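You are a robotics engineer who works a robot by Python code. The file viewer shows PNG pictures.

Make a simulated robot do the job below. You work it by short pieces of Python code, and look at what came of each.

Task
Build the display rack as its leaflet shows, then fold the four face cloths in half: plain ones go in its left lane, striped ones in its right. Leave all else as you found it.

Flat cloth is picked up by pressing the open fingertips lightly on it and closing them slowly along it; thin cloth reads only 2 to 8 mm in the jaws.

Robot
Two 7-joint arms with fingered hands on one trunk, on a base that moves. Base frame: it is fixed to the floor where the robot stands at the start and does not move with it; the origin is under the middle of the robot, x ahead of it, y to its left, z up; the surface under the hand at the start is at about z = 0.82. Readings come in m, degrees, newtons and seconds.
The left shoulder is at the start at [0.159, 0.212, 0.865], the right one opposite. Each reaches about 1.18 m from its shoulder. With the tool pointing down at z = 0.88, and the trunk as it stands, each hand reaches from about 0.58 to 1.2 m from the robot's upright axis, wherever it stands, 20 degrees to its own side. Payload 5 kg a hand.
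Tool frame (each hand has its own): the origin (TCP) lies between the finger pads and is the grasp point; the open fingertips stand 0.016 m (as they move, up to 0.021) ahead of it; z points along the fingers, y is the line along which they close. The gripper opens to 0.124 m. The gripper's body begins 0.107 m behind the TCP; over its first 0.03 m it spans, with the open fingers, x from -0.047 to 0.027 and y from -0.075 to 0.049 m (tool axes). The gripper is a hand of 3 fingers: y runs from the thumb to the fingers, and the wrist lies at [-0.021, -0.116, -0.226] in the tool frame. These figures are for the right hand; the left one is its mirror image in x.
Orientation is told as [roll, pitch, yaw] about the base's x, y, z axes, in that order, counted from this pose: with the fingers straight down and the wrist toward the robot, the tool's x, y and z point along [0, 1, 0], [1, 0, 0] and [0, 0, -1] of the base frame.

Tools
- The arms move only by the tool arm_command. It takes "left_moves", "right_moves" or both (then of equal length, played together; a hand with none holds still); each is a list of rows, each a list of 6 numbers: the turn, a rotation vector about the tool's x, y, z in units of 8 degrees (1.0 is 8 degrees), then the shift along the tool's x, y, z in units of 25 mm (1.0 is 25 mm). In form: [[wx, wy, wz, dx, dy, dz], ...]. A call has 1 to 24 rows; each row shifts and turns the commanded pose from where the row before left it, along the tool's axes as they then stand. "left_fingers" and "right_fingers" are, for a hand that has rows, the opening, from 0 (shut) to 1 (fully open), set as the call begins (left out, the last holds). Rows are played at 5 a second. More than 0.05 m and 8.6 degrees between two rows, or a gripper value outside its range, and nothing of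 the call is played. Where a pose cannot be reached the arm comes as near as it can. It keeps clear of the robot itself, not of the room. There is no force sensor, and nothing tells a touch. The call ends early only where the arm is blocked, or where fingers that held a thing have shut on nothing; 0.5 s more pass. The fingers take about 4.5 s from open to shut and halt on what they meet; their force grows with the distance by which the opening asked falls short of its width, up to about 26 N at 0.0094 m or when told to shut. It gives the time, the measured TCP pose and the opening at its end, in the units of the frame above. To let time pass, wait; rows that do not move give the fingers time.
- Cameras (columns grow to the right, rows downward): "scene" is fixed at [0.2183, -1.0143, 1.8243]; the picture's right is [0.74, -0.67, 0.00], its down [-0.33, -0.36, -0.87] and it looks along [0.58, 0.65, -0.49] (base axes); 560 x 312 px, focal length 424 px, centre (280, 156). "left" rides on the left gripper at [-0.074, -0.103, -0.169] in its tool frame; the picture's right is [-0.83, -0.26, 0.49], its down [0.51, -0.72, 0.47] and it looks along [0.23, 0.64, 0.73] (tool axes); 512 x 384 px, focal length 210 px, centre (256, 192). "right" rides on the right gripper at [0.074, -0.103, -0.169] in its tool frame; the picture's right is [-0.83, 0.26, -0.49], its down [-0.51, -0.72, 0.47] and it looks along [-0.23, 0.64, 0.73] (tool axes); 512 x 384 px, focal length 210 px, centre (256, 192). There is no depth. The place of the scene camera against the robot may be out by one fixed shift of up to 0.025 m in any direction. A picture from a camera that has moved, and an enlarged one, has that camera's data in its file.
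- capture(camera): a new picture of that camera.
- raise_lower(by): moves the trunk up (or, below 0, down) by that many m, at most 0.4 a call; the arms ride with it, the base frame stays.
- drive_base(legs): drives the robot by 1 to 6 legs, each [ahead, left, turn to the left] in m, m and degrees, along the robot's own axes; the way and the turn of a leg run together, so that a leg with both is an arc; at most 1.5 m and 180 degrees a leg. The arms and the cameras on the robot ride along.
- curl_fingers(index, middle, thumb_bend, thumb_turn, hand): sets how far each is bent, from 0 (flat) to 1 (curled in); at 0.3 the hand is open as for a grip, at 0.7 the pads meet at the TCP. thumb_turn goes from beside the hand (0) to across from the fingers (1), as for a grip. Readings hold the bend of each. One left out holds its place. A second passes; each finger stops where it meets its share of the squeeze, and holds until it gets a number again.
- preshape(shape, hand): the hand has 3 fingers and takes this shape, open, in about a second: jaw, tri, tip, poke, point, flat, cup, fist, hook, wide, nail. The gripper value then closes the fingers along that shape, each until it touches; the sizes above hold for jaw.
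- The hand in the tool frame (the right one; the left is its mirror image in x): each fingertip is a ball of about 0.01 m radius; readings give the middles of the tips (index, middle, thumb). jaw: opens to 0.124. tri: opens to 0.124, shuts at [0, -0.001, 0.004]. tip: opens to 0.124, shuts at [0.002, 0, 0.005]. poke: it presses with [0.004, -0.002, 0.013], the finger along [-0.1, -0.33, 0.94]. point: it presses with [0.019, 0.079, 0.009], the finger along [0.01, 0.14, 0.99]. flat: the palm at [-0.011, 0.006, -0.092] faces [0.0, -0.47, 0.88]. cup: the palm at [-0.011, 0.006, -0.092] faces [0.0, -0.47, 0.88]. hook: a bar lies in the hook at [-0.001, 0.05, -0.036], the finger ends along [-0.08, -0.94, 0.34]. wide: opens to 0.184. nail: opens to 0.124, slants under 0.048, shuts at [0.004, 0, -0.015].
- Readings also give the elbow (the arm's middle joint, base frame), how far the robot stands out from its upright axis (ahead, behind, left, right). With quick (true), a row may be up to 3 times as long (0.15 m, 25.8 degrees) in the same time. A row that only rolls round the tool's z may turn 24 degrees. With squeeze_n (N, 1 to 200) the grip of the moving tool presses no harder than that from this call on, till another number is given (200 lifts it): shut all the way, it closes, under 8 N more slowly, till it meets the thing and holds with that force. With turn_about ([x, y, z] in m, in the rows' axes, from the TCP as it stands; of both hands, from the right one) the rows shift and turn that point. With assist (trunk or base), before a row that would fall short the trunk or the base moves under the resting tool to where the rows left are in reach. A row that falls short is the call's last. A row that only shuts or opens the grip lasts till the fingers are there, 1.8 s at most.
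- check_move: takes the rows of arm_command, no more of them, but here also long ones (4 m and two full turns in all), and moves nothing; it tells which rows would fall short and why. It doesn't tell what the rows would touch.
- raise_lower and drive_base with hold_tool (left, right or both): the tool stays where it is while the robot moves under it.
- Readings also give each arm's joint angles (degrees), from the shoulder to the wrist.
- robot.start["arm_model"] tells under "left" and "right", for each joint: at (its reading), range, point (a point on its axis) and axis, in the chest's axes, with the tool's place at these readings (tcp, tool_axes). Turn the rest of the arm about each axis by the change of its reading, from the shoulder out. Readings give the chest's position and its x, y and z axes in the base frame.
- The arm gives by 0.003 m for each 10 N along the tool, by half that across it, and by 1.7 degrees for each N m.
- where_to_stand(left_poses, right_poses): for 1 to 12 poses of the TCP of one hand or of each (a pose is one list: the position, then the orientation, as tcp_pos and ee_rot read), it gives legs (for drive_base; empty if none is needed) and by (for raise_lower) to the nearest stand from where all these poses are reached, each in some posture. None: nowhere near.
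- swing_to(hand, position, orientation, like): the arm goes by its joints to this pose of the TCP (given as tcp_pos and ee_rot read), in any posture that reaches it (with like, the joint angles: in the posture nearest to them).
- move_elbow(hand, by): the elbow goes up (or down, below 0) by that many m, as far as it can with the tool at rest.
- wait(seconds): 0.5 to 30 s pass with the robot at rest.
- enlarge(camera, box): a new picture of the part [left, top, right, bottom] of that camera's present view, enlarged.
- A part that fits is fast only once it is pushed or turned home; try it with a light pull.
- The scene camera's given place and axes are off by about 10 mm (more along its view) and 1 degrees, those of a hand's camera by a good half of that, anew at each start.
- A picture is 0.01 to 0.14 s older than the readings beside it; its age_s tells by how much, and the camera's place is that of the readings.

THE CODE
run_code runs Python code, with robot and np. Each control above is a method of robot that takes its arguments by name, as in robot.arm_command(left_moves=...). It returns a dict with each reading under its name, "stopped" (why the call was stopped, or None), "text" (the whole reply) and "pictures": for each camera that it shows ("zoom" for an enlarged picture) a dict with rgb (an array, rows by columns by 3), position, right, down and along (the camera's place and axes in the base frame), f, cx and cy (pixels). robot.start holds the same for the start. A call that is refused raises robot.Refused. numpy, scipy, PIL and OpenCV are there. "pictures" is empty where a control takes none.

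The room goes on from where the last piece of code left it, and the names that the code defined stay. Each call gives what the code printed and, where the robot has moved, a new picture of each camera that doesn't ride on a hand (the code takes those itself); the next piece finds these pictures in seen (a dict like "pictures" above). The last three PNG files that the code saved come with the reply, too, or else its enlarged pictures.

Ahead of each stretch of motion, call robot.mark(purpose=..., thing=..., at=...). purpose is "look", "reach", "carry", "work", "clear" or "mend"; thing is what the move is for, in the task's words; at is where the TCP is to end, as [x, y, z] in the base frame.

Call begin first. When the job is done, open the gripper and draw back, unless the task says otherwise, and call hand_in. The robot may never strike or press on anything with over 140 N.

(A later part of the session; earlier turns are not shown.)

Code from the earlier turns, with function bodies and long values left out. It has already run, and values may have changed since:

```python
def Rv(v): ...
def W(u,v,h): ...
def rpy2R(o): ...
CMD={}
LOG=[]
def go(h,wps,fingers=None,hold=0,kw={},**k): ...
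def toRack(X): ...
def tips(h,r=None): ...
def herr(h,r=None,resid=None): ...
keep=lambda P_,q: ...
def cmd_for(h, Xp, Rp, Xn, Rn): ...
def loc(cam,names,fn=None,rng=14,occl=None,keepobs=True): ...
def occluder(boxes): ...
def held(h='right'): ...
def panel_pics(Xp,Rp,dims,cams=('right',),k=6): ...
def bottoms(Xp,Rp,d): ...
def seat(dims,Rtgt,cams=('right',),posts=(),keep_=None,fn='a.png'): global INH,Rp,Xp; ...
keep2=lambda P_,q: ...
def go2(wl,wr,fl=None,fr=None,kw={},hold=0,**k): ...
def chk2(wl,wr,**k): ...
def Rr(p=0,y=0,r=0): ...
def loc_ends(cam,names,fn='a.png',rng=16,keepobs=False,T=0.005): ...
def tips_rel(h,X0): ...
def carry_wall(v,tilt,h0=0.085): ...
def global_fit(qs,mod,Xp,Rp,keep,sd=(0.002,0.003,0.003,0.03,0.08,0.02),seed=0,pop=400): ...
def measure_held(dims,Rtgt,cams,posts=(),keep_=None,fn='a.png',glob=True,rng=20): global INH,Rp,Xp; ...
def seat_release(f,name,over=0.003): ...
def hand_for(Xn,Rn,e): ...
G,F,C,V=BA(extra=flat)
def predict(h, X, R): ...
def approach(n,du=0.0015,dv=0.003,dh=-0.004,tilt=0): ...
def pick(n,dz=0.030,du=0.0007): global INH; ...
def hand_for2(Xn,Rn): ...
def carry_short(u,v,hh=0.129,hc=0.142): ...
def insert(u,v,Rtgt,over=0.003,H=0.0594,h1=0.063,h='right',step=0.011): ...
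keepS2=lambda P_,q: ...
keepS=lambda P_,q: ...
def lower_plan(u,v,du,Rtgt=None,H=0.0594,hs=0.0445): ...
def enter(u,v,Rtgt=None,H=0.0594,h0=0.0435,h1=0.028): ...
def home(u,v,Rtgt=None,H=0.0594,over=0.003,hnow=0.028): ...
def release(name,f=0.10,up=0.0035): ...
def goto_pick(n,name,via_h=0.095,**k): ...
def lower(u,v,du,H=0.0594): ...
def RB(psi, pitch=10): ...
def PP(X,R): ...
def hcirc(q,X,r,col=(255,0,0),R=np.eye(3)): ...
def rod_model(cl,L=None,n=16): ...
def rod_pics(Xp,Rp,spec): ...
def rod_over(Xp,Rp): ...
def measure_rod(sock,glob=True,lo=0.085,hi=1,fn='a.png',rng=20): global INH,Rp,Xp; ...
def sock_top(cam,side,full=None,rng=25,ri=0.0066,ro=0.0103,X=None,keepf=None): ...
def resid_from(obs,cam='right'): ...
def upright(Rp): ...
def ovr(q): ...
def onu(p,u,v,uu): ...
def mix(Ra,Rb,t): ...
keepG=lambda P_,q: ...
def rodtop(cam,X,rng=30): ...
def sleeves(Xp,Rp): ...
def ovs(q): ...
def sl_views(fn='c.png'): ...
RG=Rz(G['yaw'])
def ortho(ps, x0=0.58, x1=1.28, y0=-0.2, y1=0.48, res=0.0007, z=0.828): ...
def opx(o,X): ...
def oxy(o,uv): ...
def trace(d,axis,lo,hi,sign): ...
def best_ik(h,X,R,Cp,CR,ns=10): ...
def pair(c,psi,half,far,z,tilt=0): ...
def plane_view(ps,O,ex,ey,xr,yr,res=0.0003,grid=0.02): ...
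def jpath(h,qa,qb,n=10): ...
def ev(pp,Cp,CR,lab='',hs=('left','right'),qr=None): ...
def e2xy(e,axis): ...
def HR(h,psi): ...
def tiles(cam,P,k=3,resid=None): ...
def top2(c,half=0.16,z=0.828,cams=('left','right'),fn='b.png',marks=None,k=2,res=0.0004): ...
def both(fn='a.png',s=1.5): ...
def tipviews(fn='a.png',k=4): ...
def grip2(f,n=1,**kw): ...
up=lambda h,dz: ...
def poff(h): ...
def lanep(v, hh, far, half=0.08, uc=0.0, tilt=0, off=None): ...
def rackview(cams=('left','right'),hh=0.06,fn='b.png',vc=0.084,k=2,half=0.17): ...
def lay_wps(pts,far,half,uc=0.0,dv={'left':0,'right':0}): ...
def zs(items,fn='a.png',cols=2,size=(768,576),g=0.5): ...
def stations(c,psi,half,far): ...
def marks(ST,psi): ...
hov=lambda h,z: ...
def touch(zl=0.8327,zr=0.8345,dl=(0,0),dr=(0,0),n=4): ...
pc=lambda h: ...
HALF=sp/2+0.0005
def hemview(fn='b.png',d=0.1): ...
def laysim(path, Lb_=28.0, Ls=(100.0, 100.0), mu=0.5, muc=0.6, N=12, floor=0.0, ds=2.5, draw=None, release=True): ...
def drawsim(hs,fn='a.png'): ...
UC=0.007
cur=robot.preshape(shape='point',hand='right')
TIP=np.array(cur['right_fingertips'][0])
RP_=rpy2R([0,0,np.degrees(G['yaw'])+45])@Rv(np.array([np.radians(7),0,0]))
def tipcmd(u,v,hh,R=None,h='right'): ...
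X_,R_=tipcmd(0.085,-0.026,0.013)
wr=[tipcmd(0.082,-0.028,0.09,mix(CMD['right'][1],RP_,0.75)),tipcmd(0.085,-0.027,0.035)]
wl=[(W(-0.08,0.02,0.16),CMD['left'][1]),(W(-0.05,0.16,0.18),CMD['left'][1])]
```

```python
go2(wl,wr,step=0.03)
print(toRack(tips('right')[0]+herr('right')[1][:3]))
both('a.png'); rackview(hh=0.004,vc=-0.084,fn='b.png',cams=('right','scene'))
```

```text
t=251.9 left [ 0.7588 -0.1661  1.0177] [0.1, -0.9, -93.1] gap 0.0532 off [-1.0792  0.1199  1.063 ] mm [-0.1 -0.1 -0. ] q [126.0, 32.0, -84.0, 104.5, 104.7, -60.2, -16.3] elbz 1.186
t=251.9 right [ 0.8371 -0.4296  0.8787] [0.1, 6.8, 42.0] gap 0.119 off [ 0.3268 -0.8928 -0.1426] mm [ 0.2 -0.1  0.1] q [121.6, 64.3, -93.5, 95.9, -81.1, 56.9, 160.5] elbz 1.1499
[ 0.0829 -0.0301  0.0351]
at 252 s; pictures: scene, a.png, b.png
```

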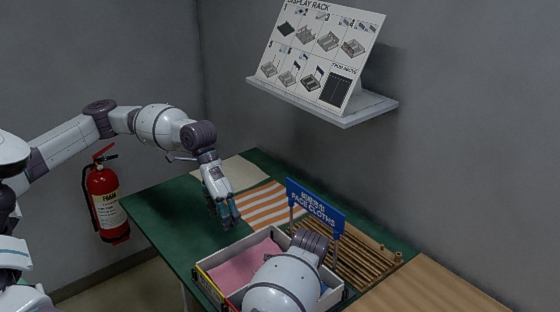

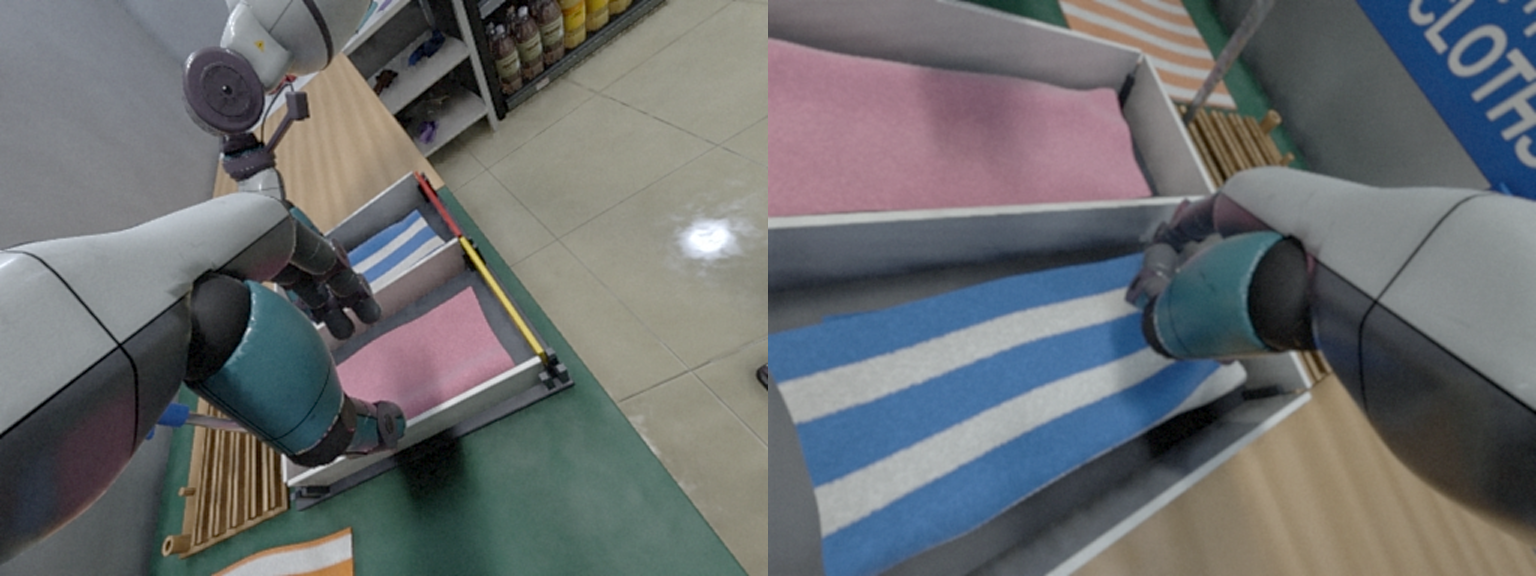

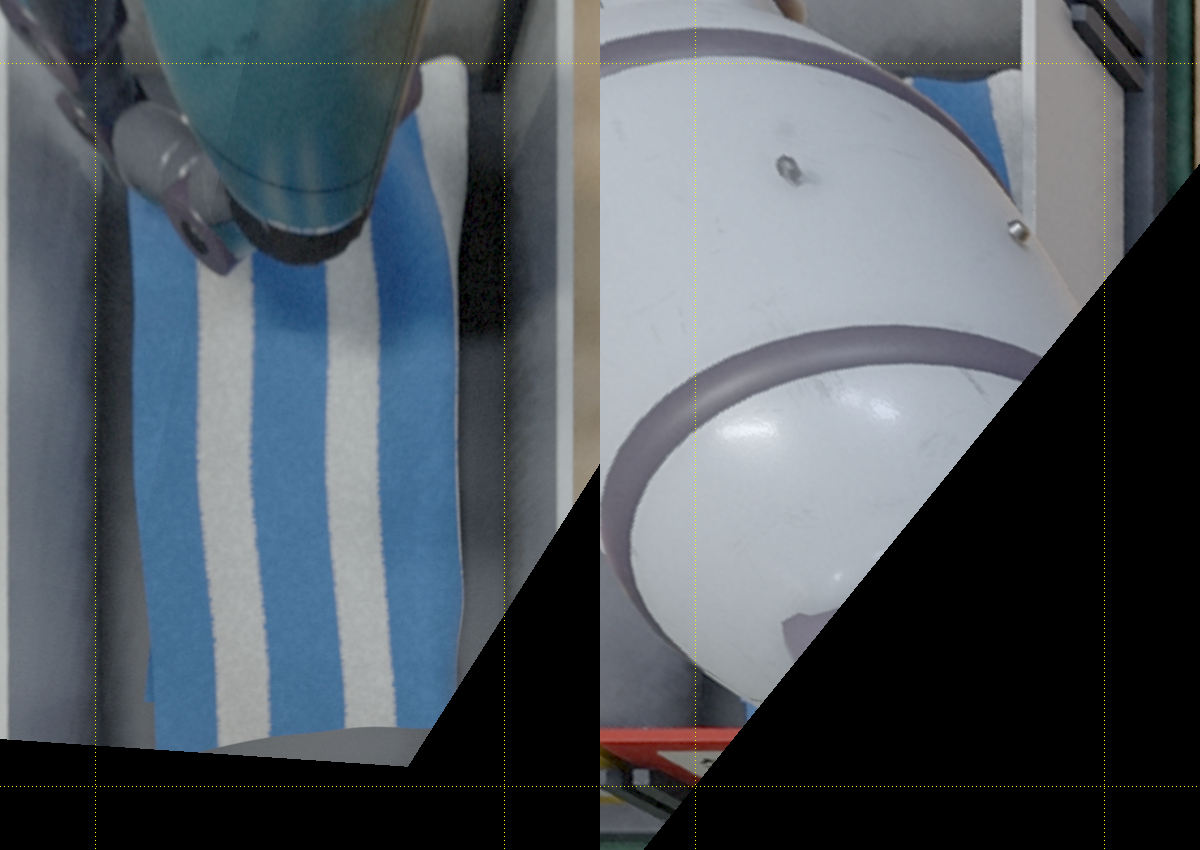

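```python
TIP=np.array(cur['right_fingertips'][0]); print(TIP)
go('right',[tipcmd(0.088,-0.0235,0.009)],n=3)
print(cur['right_fingertips'],toRack(tips('right')[0]+herr('right')[1][:3]))
zs([('right',W(0.09,-0.024,0.005),4),('right',W(-0.11,-0.04,0.005),4)])
```

```text
[0.0194 0.0777 0.0001]
t=253.0 right [ 0.8425 -0.423   0.8531] [0.1, 6.7, 42.1] gap 0.119 off [-0.0095  0.2238  0.1721] mm [ 0.3 -0.2  0.2] q [119.5, 63.2, -93.8, 95.0, -82.1, 54.7, 160.4] elbz 1.1409
[[0.0176, 0.0778, -0.0005], [-0.0142, -0.008, -0.0686], [0.0226, 0.0369, -0.0333]] [ 0.0893 -0.0242  0.0102]
at 253 s; pictures: scene, a.png
```

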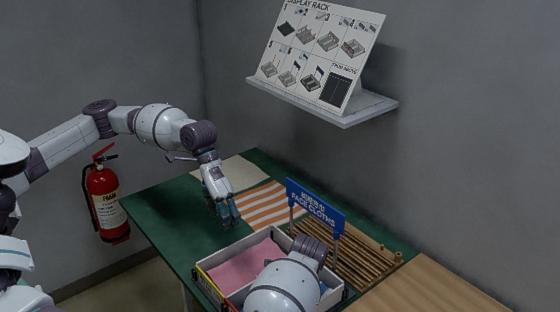

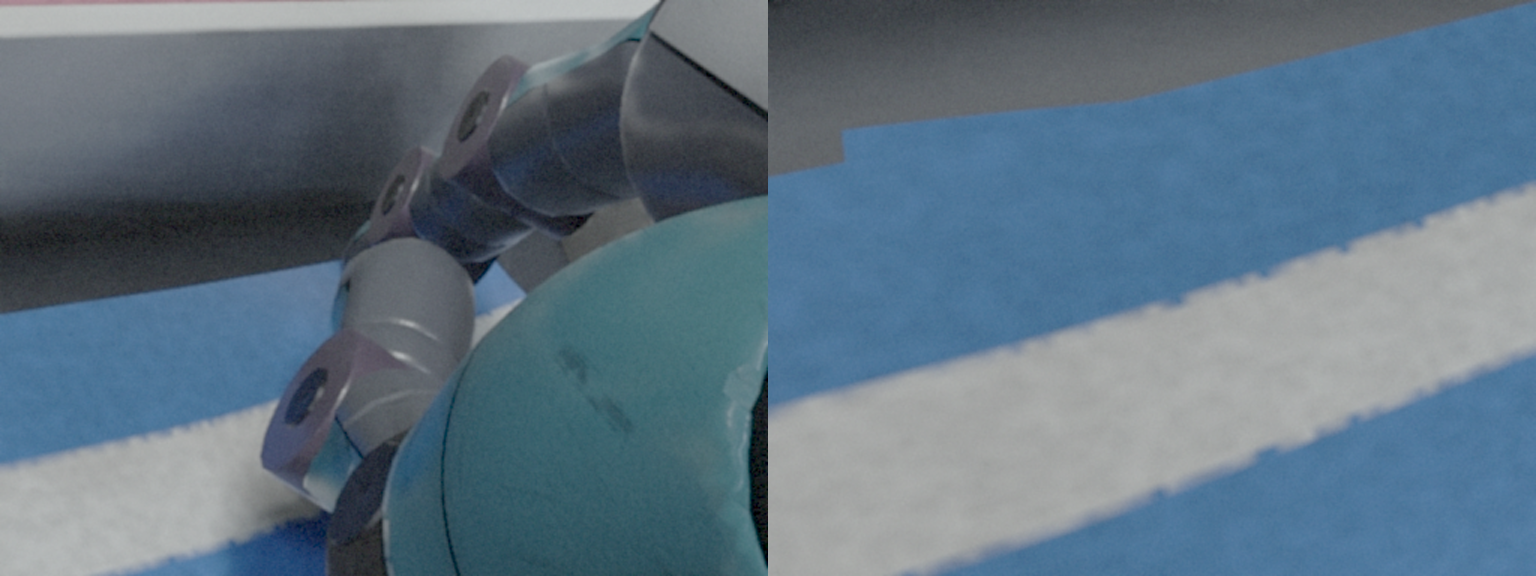

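```python
X0,R0=CMD['right']
go('right',[(X0+[0,0,-0.0016],R0)],n=1)
go('right',[(X0+RG@np.array([0.021,-0.019,-0.0016]),R0)],n=6)
print(cur['right_fingertips'],toRack(tips('right')[0]+herr('right')[1][:3]))
both('a.png'); rackview(hh=0.004,vc=-0.084,fn='b.png',cams=('right','scene'))
```

```text
t=253.7 right [ 0.8429 -0.4234  0.8521] [0.1, 6.5, 42.0] gap 0.119 off [ 0.3905 -0.1762  0.7721] mm [ 0.4 -0.3  0.1] q [119.3, 63.3, -93.7, 95.1, -82.0, 54.4, 160.3] elbz 1.1399
t=255.4 right [ 0.8626 -0.4434  0.8526] [0.2, 6.7, 42.1] gap 0.119 off [ 0.1423 -0.0747  1.2721] mm [ 0.3 -0.1  0.2] q [118.8, 61.8, -92.7, 90.0, -79.8, 55.7, 156.1] elbz 1.138
[[0.0182, 0.076, 0.0008], [-0.0142, -0.008, -0.0686], [0.0226, 0.0369, -0.0333]] [ 0.1086 -0.0444  0.0087]
at 255 s; pictures: scene, a.png, b.png
```

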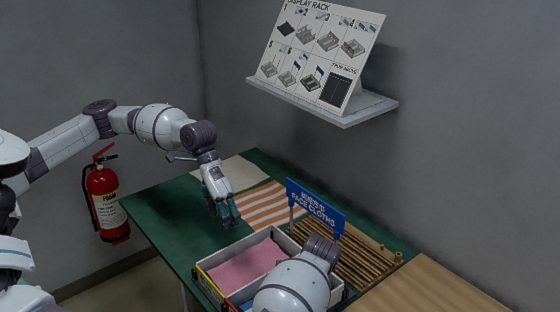

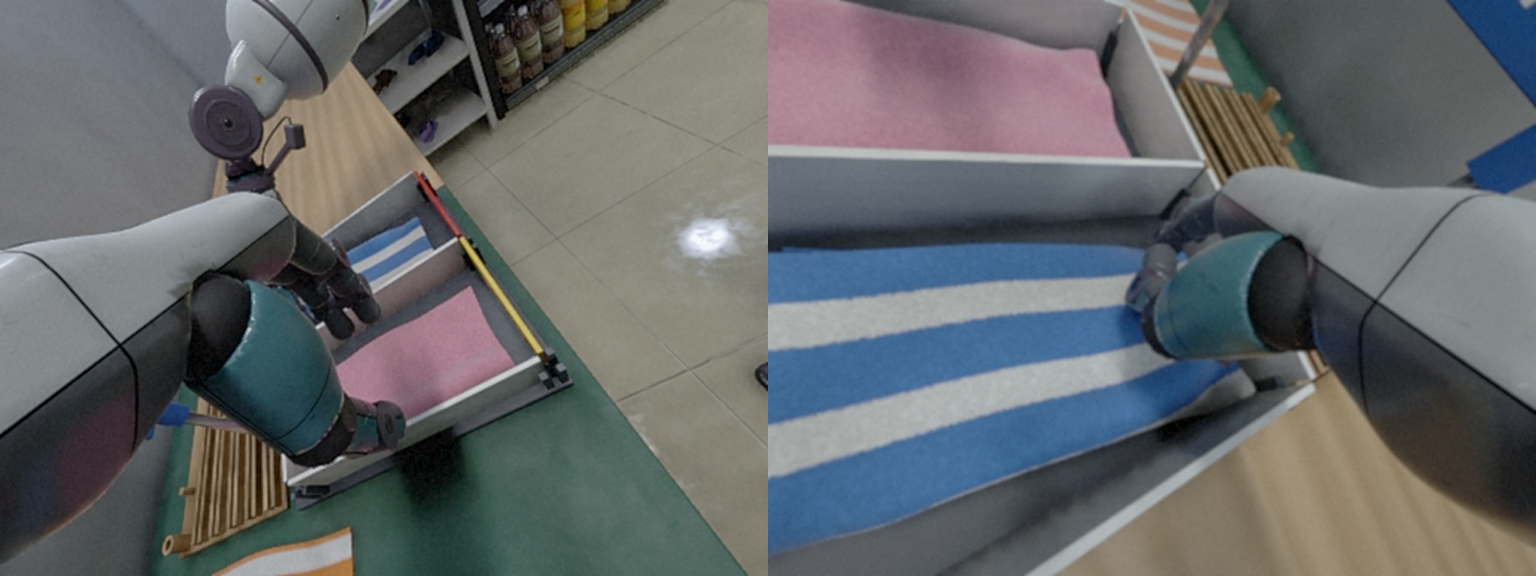

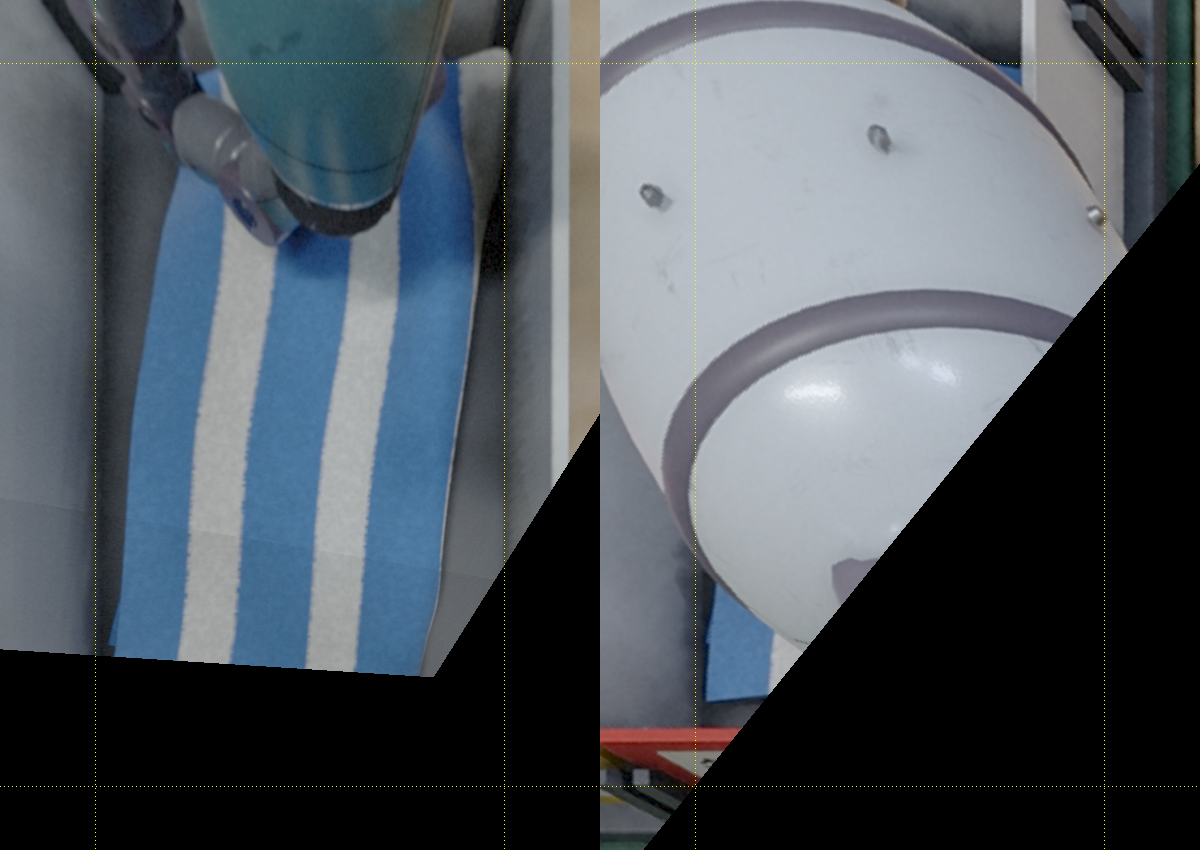

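```python
zs([('right',W(0.125,-0.05,0.005),5),('right',W(0.125,-0.15,0.015),5),('scene',W(0.125,-0.09,0.02),6),('left',W(-0.09,-0.11,0.005),4)])
```

```text
at 255 s; pictures: a.png
```

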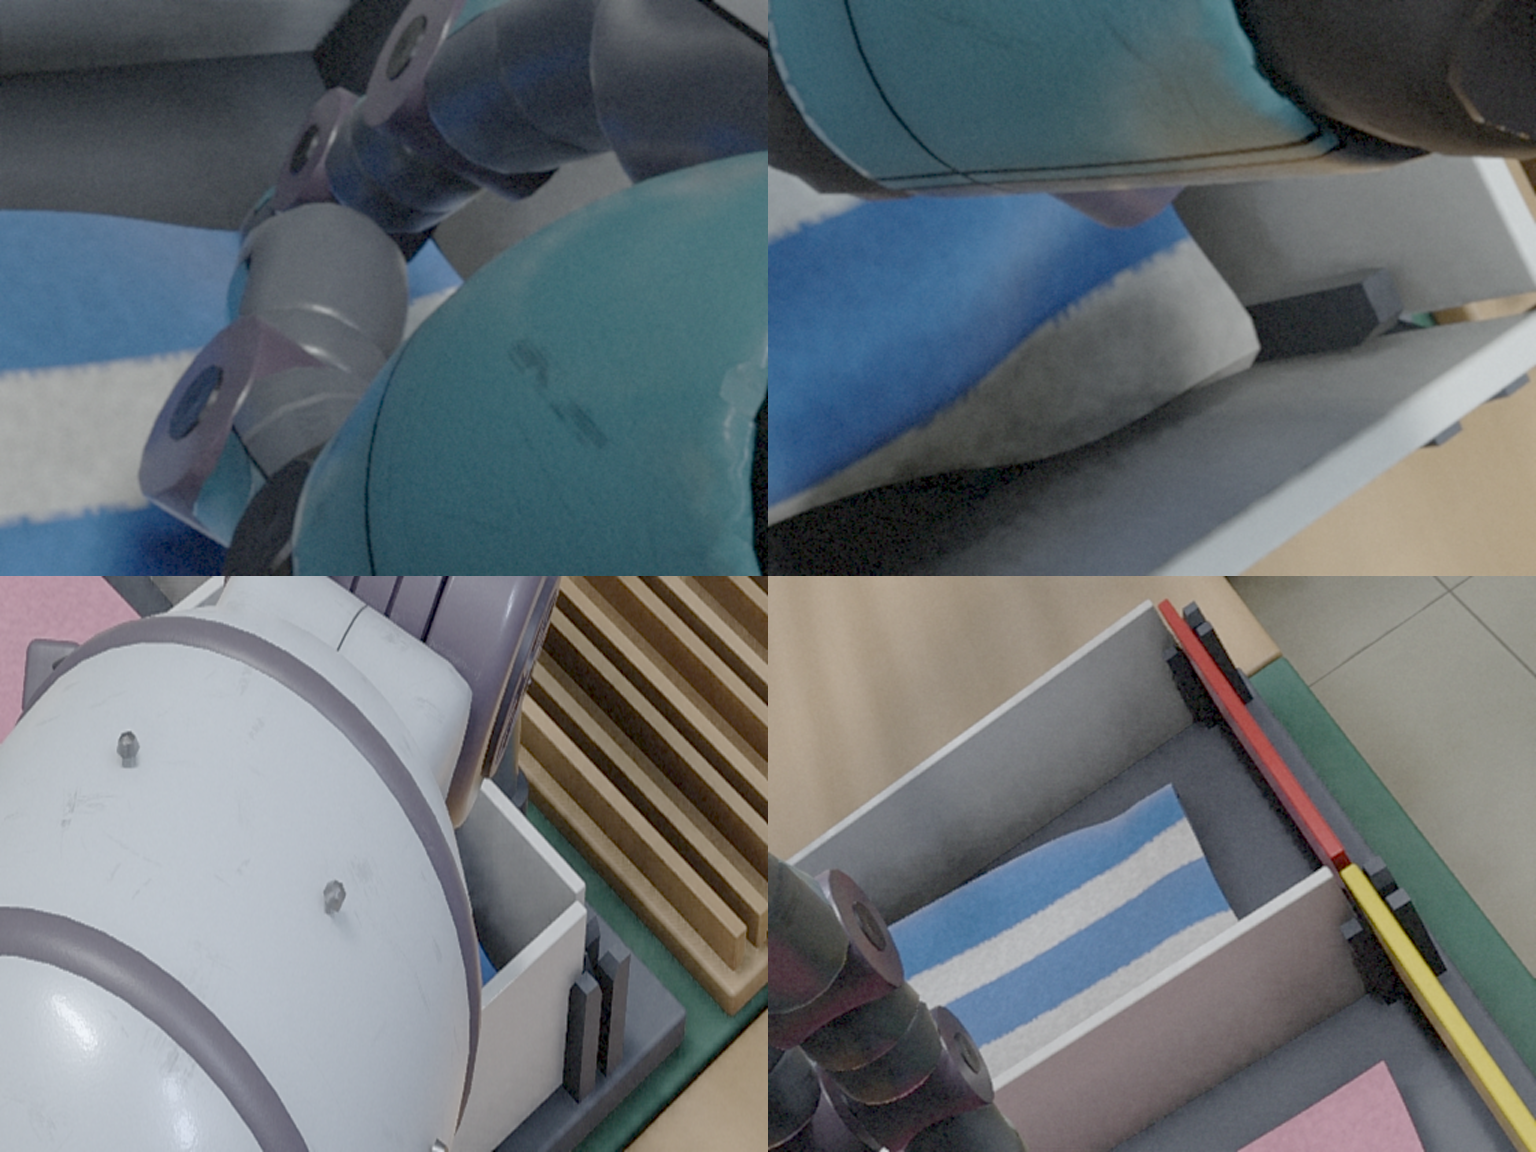

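```python
X0,R0=CMD['right']
go('right',[(X0+RG@np.array([0.002,-0.019,0.0]),R0)],n=5)
print(cur['right_fingertips'],toRack(tips('right')[0]+herr('right')[1][:3]))
both('a.png'); rackview(hh=0.004,vc=-0.084,fn='b.png',cams=('right','scene'))
zs([('right',W(0.125,-0.07,0.005),5),('right',W(0.125,-0.15,0.015),5),('scene',W(0.125,-0.09,0.02),6),('left',W(-0.09,-0.11,0.005),4)],fn='c.png')
```

```text
t=256.9 right [ 0.8638 -0.4624  0.8523] [0.1, 6.6, 42.0] gap 0.119 off [0.3667 0.0053 0.9721] mm [ 0.3 -0.2  0.1] q [119.4, 62.4, -93.6, 88.4, -78.0, 55.7, 153.4] elbz 1.1401
[[0.0188, 0.0778, -0.0007], [-0.0142, -0.008, -0.0686], [0.0226, 0.0369, -0.0333]] [ 0.1119 -0.0616  0.0098]
at 257 s; pictures: scene, a.png, b.png, c.png
```

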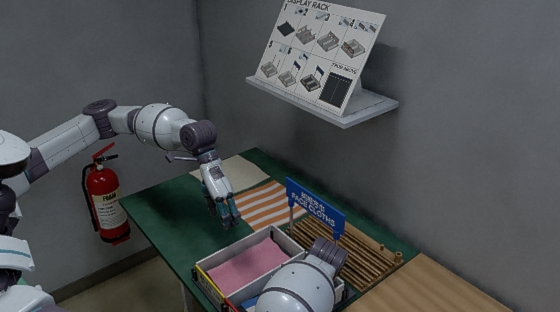

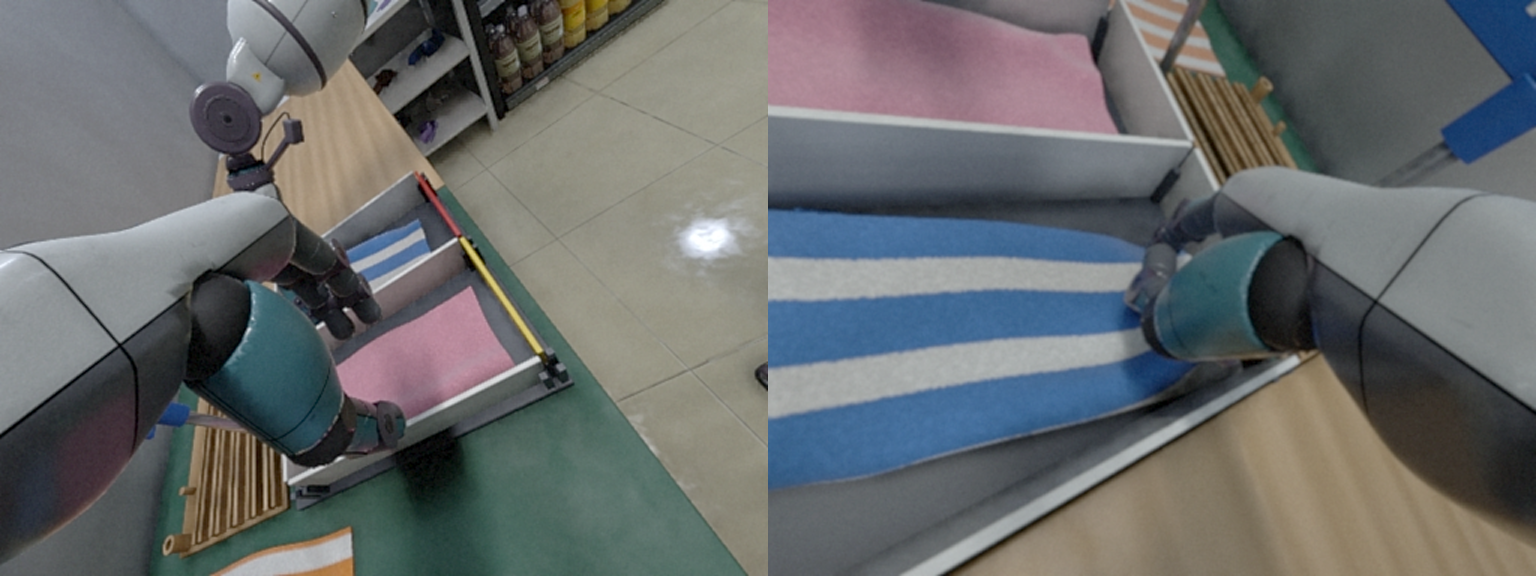

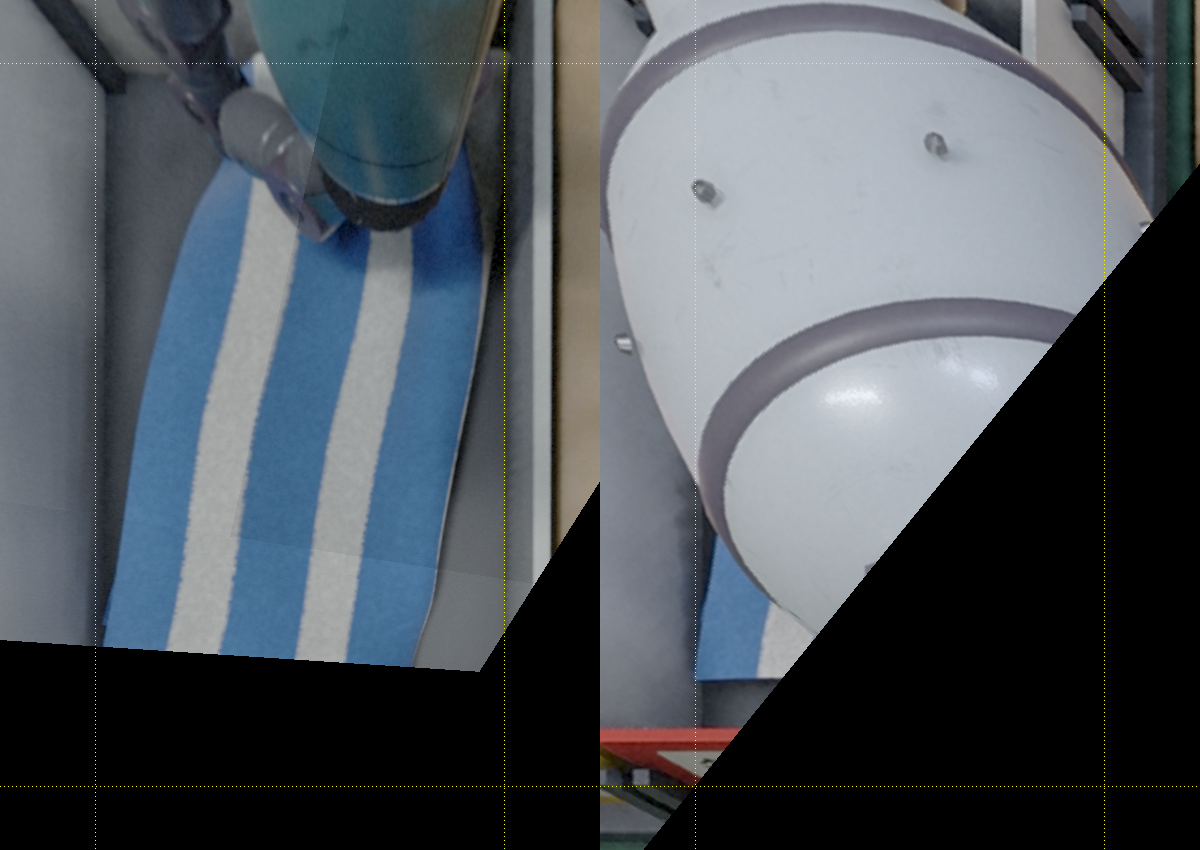

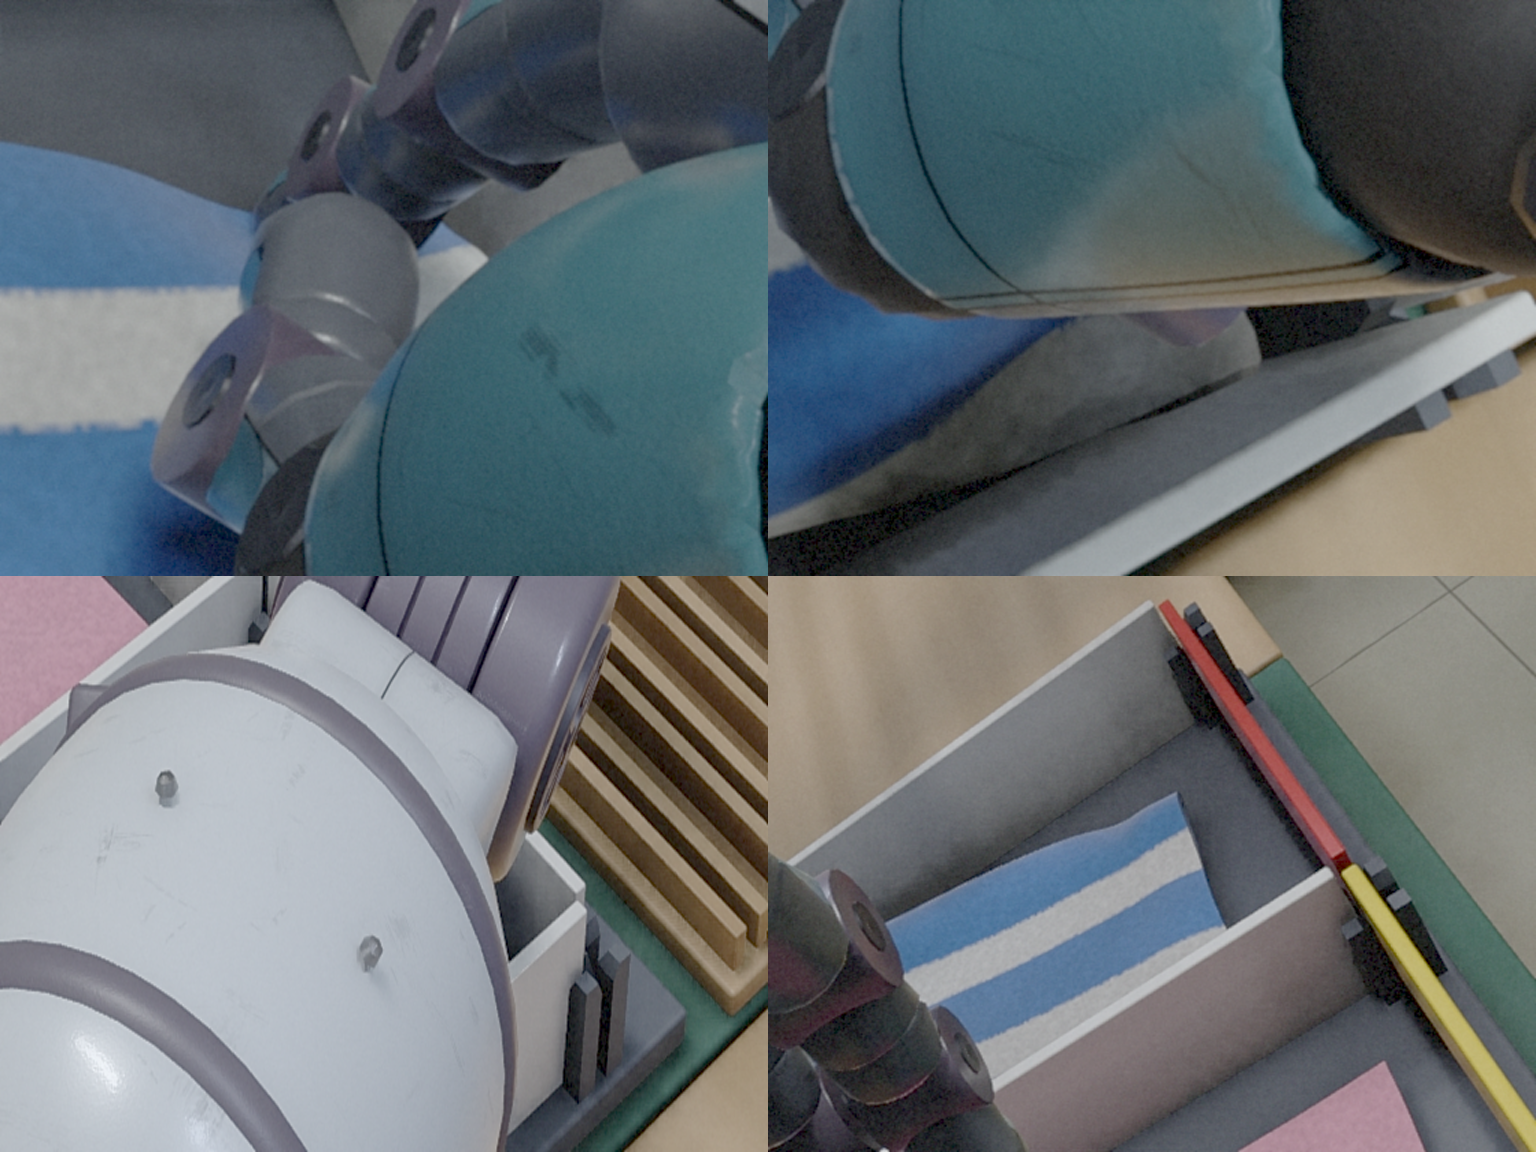

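```python
X0,R0=CMD['right']; X1=X0+RG@np.array([-0.019,0.027,0.0])
go('right',[(X1,R0)],n=6)
robot.mark(purpose='clear',thing='blue-striped face cloth',at=(X1+[0,0,0.12]).tolist())
go('right',[(X1+[0,0,0.03],R0),(X1+RG@np.array([0.0,0.0,0.10]),mix(R0,HR('right',-3),0.6))],step=0.03,blend=0.01)
both('a.png'); rackview(hh=0.005,vc=-0.084,fn='b.png',cams=('right','scene'))
```

```text
t=258.5 right [ 0.8464 -0.4355  0.8524] [0.0, 6.5, 41.8] gap 0.0 off [ 0.4877 -1.0771  1.0721] mm [ 0.3 -0.4 -0.1] q [119.6, 63.4, -93.9, 93.6, -81.0, 54.7, 158.7] elbz 1.141
t=260.3 right [ 0.8459 -0.435   0.9511] [0.7, 2.0, 69.1] gap 0.0 off [-0.0123 -0.5771 -0.2279] mm [ 0.3 -0.2  0.1] q [122.0, 60.8, -86.3, 85.2, -62.3, 71.9, 125.8] elbz 1.157
at 260 s; pictures: scene, a.png, b.png
```

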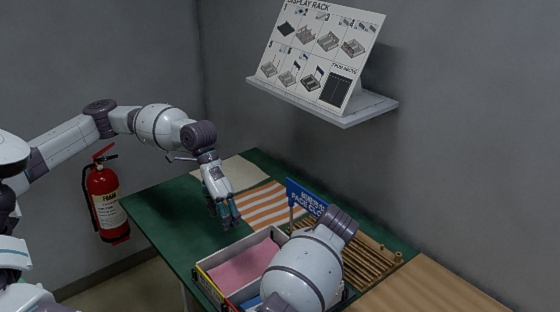

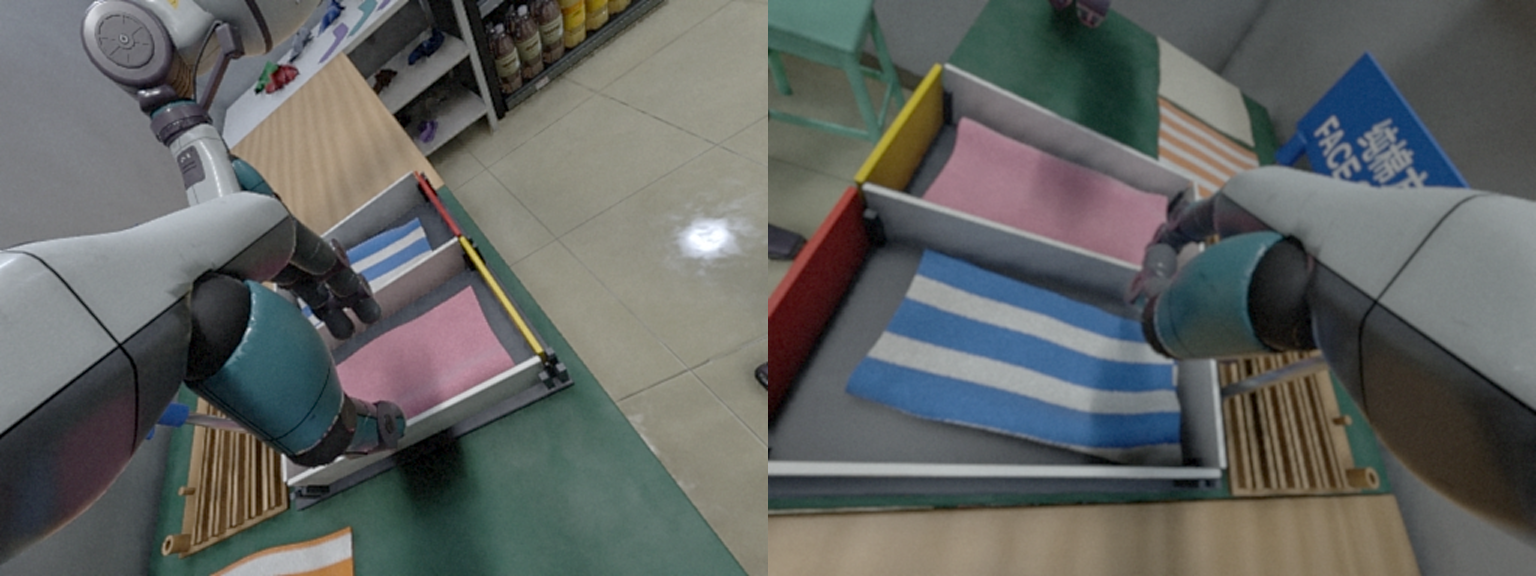

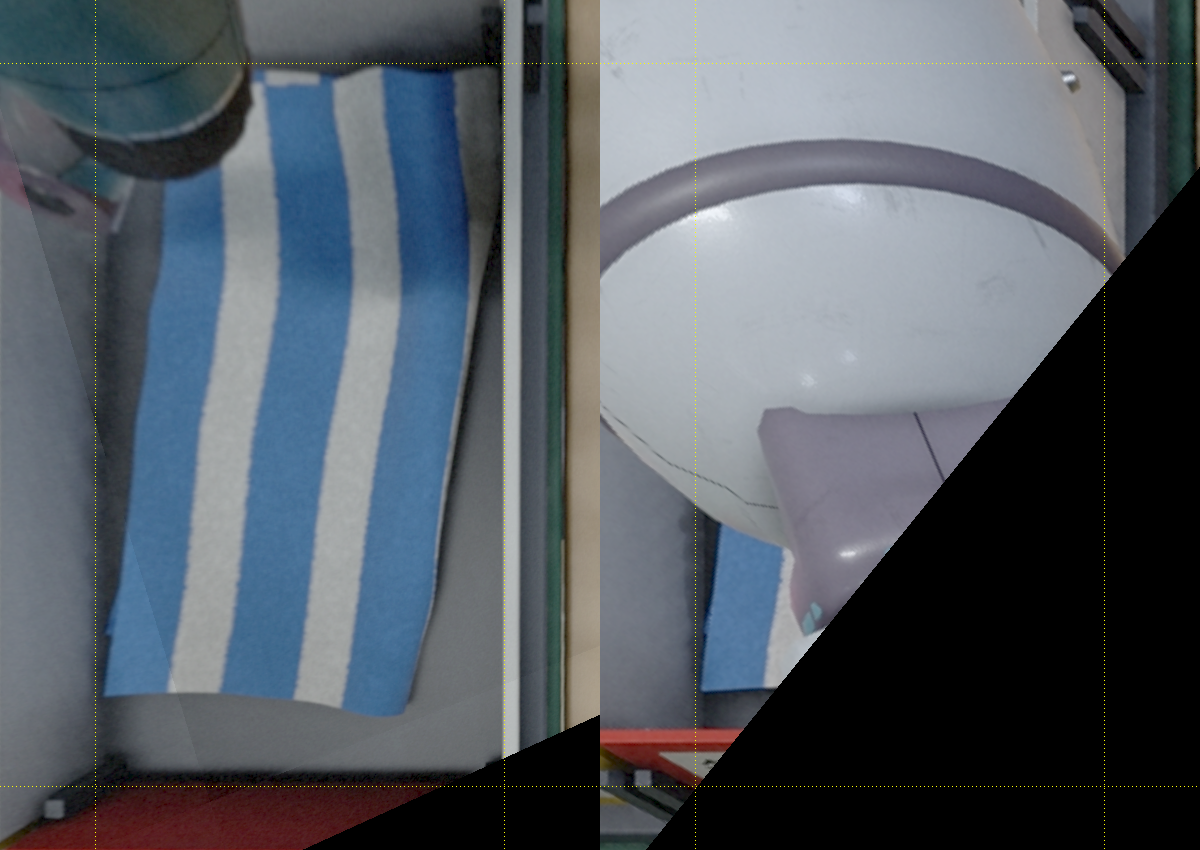

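```python
TIP=np.array([0.0185,0.0775,0.0])
robot.mark(purpose='mend',thing='blue-striped face cloth',at=W(0.112,-0.06,0.008).tolist())
go('right',[tipcmd(0.108,-0.037,0.05),tipcmd(0.110,-0.0365,0.0076)],step=0.025,blend=0.01)
print(cur['right_fingertips'],toRack(tips('right')[0]+herr('right')[1][:3]))
go('right',[tipcmd(0.113,-0.064,0.0076)],n=6)
print(cur['right_fingertips'],toRack(tips('right')[0]+herr('right')[1][:3]))
rackview(hh=0.005,vc=-0.084,fn='b.png',cams=('right','left'))
zs([('right',W(0.125,-0.07,0.005),5),('right',W(0.125,-0.15,0.015),5)],fn='a.png')
```

```text
t=262.4 right [ 0.8635 -0.4371  0.8524] [0.0, 6.7, 41.9] gap 0.0 off [-0.1724 -0.5233  0.8728] mm [ 0.2 -0.2 -0. ] q [120.2, 61.5, -94.4, 90.6, -80.0, 55.0, 157.3] elbz 1.1409
[[0.0176, 0.0785, -0.0002], [-0.0142, -0.008, -0.0686], [0.0226, 0.0369, -0.0333]] [ 0.1117 -0.0368  0.0092]
t=263.9 right [ 0.8646 -0.4647  0.8522] [0.1, 6.6, 42.1] gap 0.0 off [-0.1689 -0.4268  0.8893] mm [ 0.3 -0.2  0.2] q [119.5, 62.3, -93.4, 88.0, -77.9, 56.0, 153.1] elbz 1.138
[[0.0186, 0.0771, 0.0005], [-0.0142, -0.008, -0.0686], [0.0226, 0.0369, -0.0333]] [ 0.1123 -0.0645  0.0086]
at 264 s; pictures: scene, b.png, a.png
```

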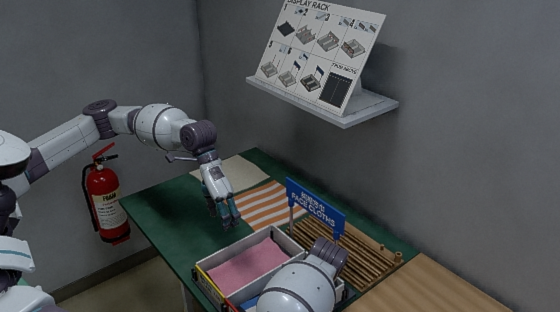

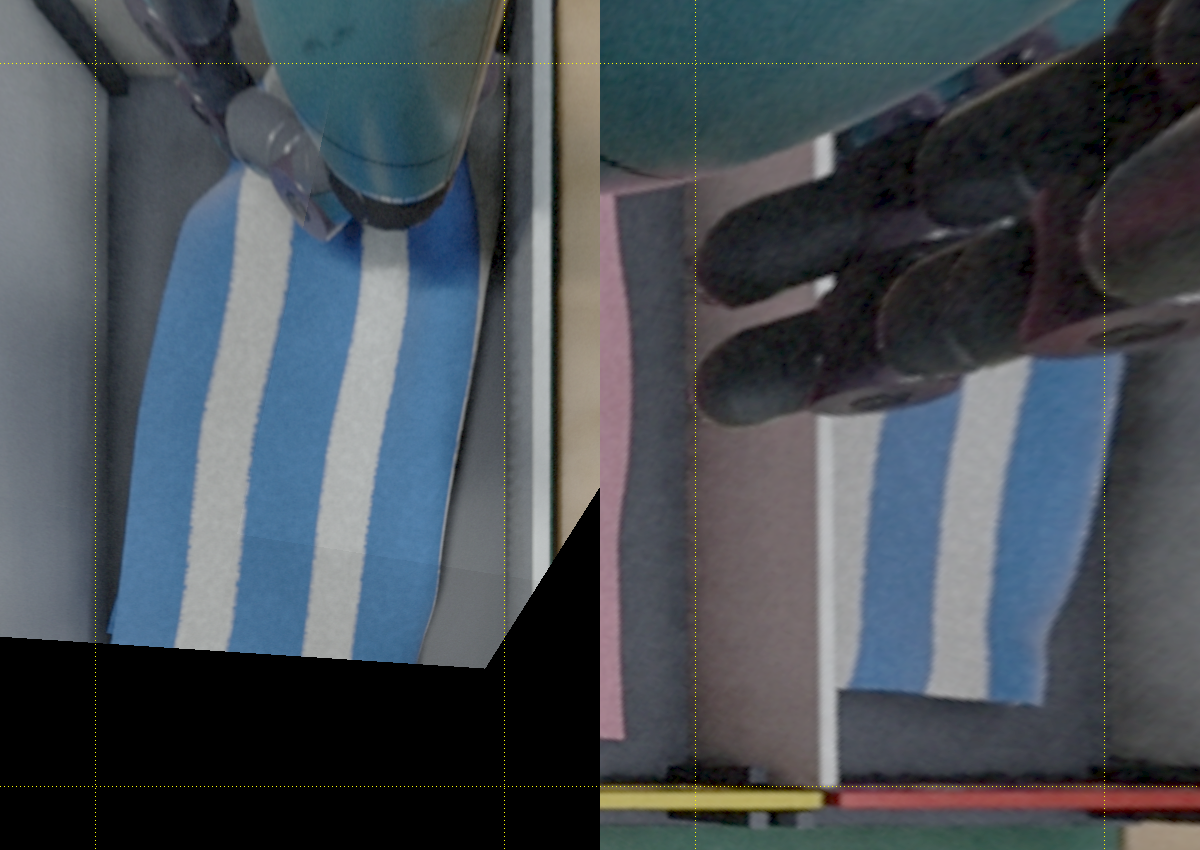

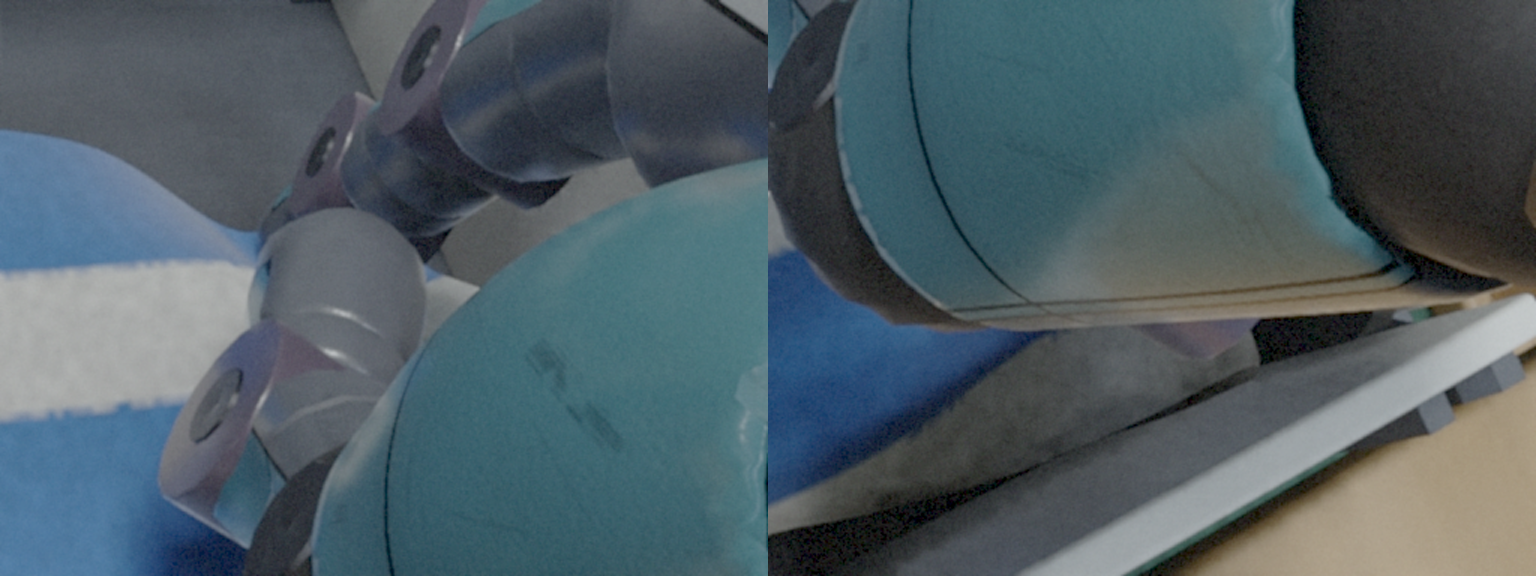

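```python
R87=rpy2R([0,0,np.degrees(G['yaw'])+85])@Rv(np.array([np.radians(5),0,0]))
go('right',[tipcmd(0.112,-0.064,0.03),tipcmd(0.03,-0.05,0.075,mix(RP_,R87,0.7)),tipcmd(-0.04,-0.045,0.06,R87)],step=0.03,blend=0.015)
both('a.png'); rackview(hh=0.005,vc=-0.084,fn='b.png',cams=('right','scene'))
```

```text
t=266.2 right [ 0.7653 -0.4511  0.9004] [0.0, 4.8, 82.0] gap 0.0 off [-0.0514 -0.1285 -0.6221] mm [ 0.2 -0.   0.1] q [119.4, 67.7, -88.0, 94.6, -62.4, 74.2, 114.7] elbz 1.1429
at 266 s; pictures: scene, a.png, b.png
```

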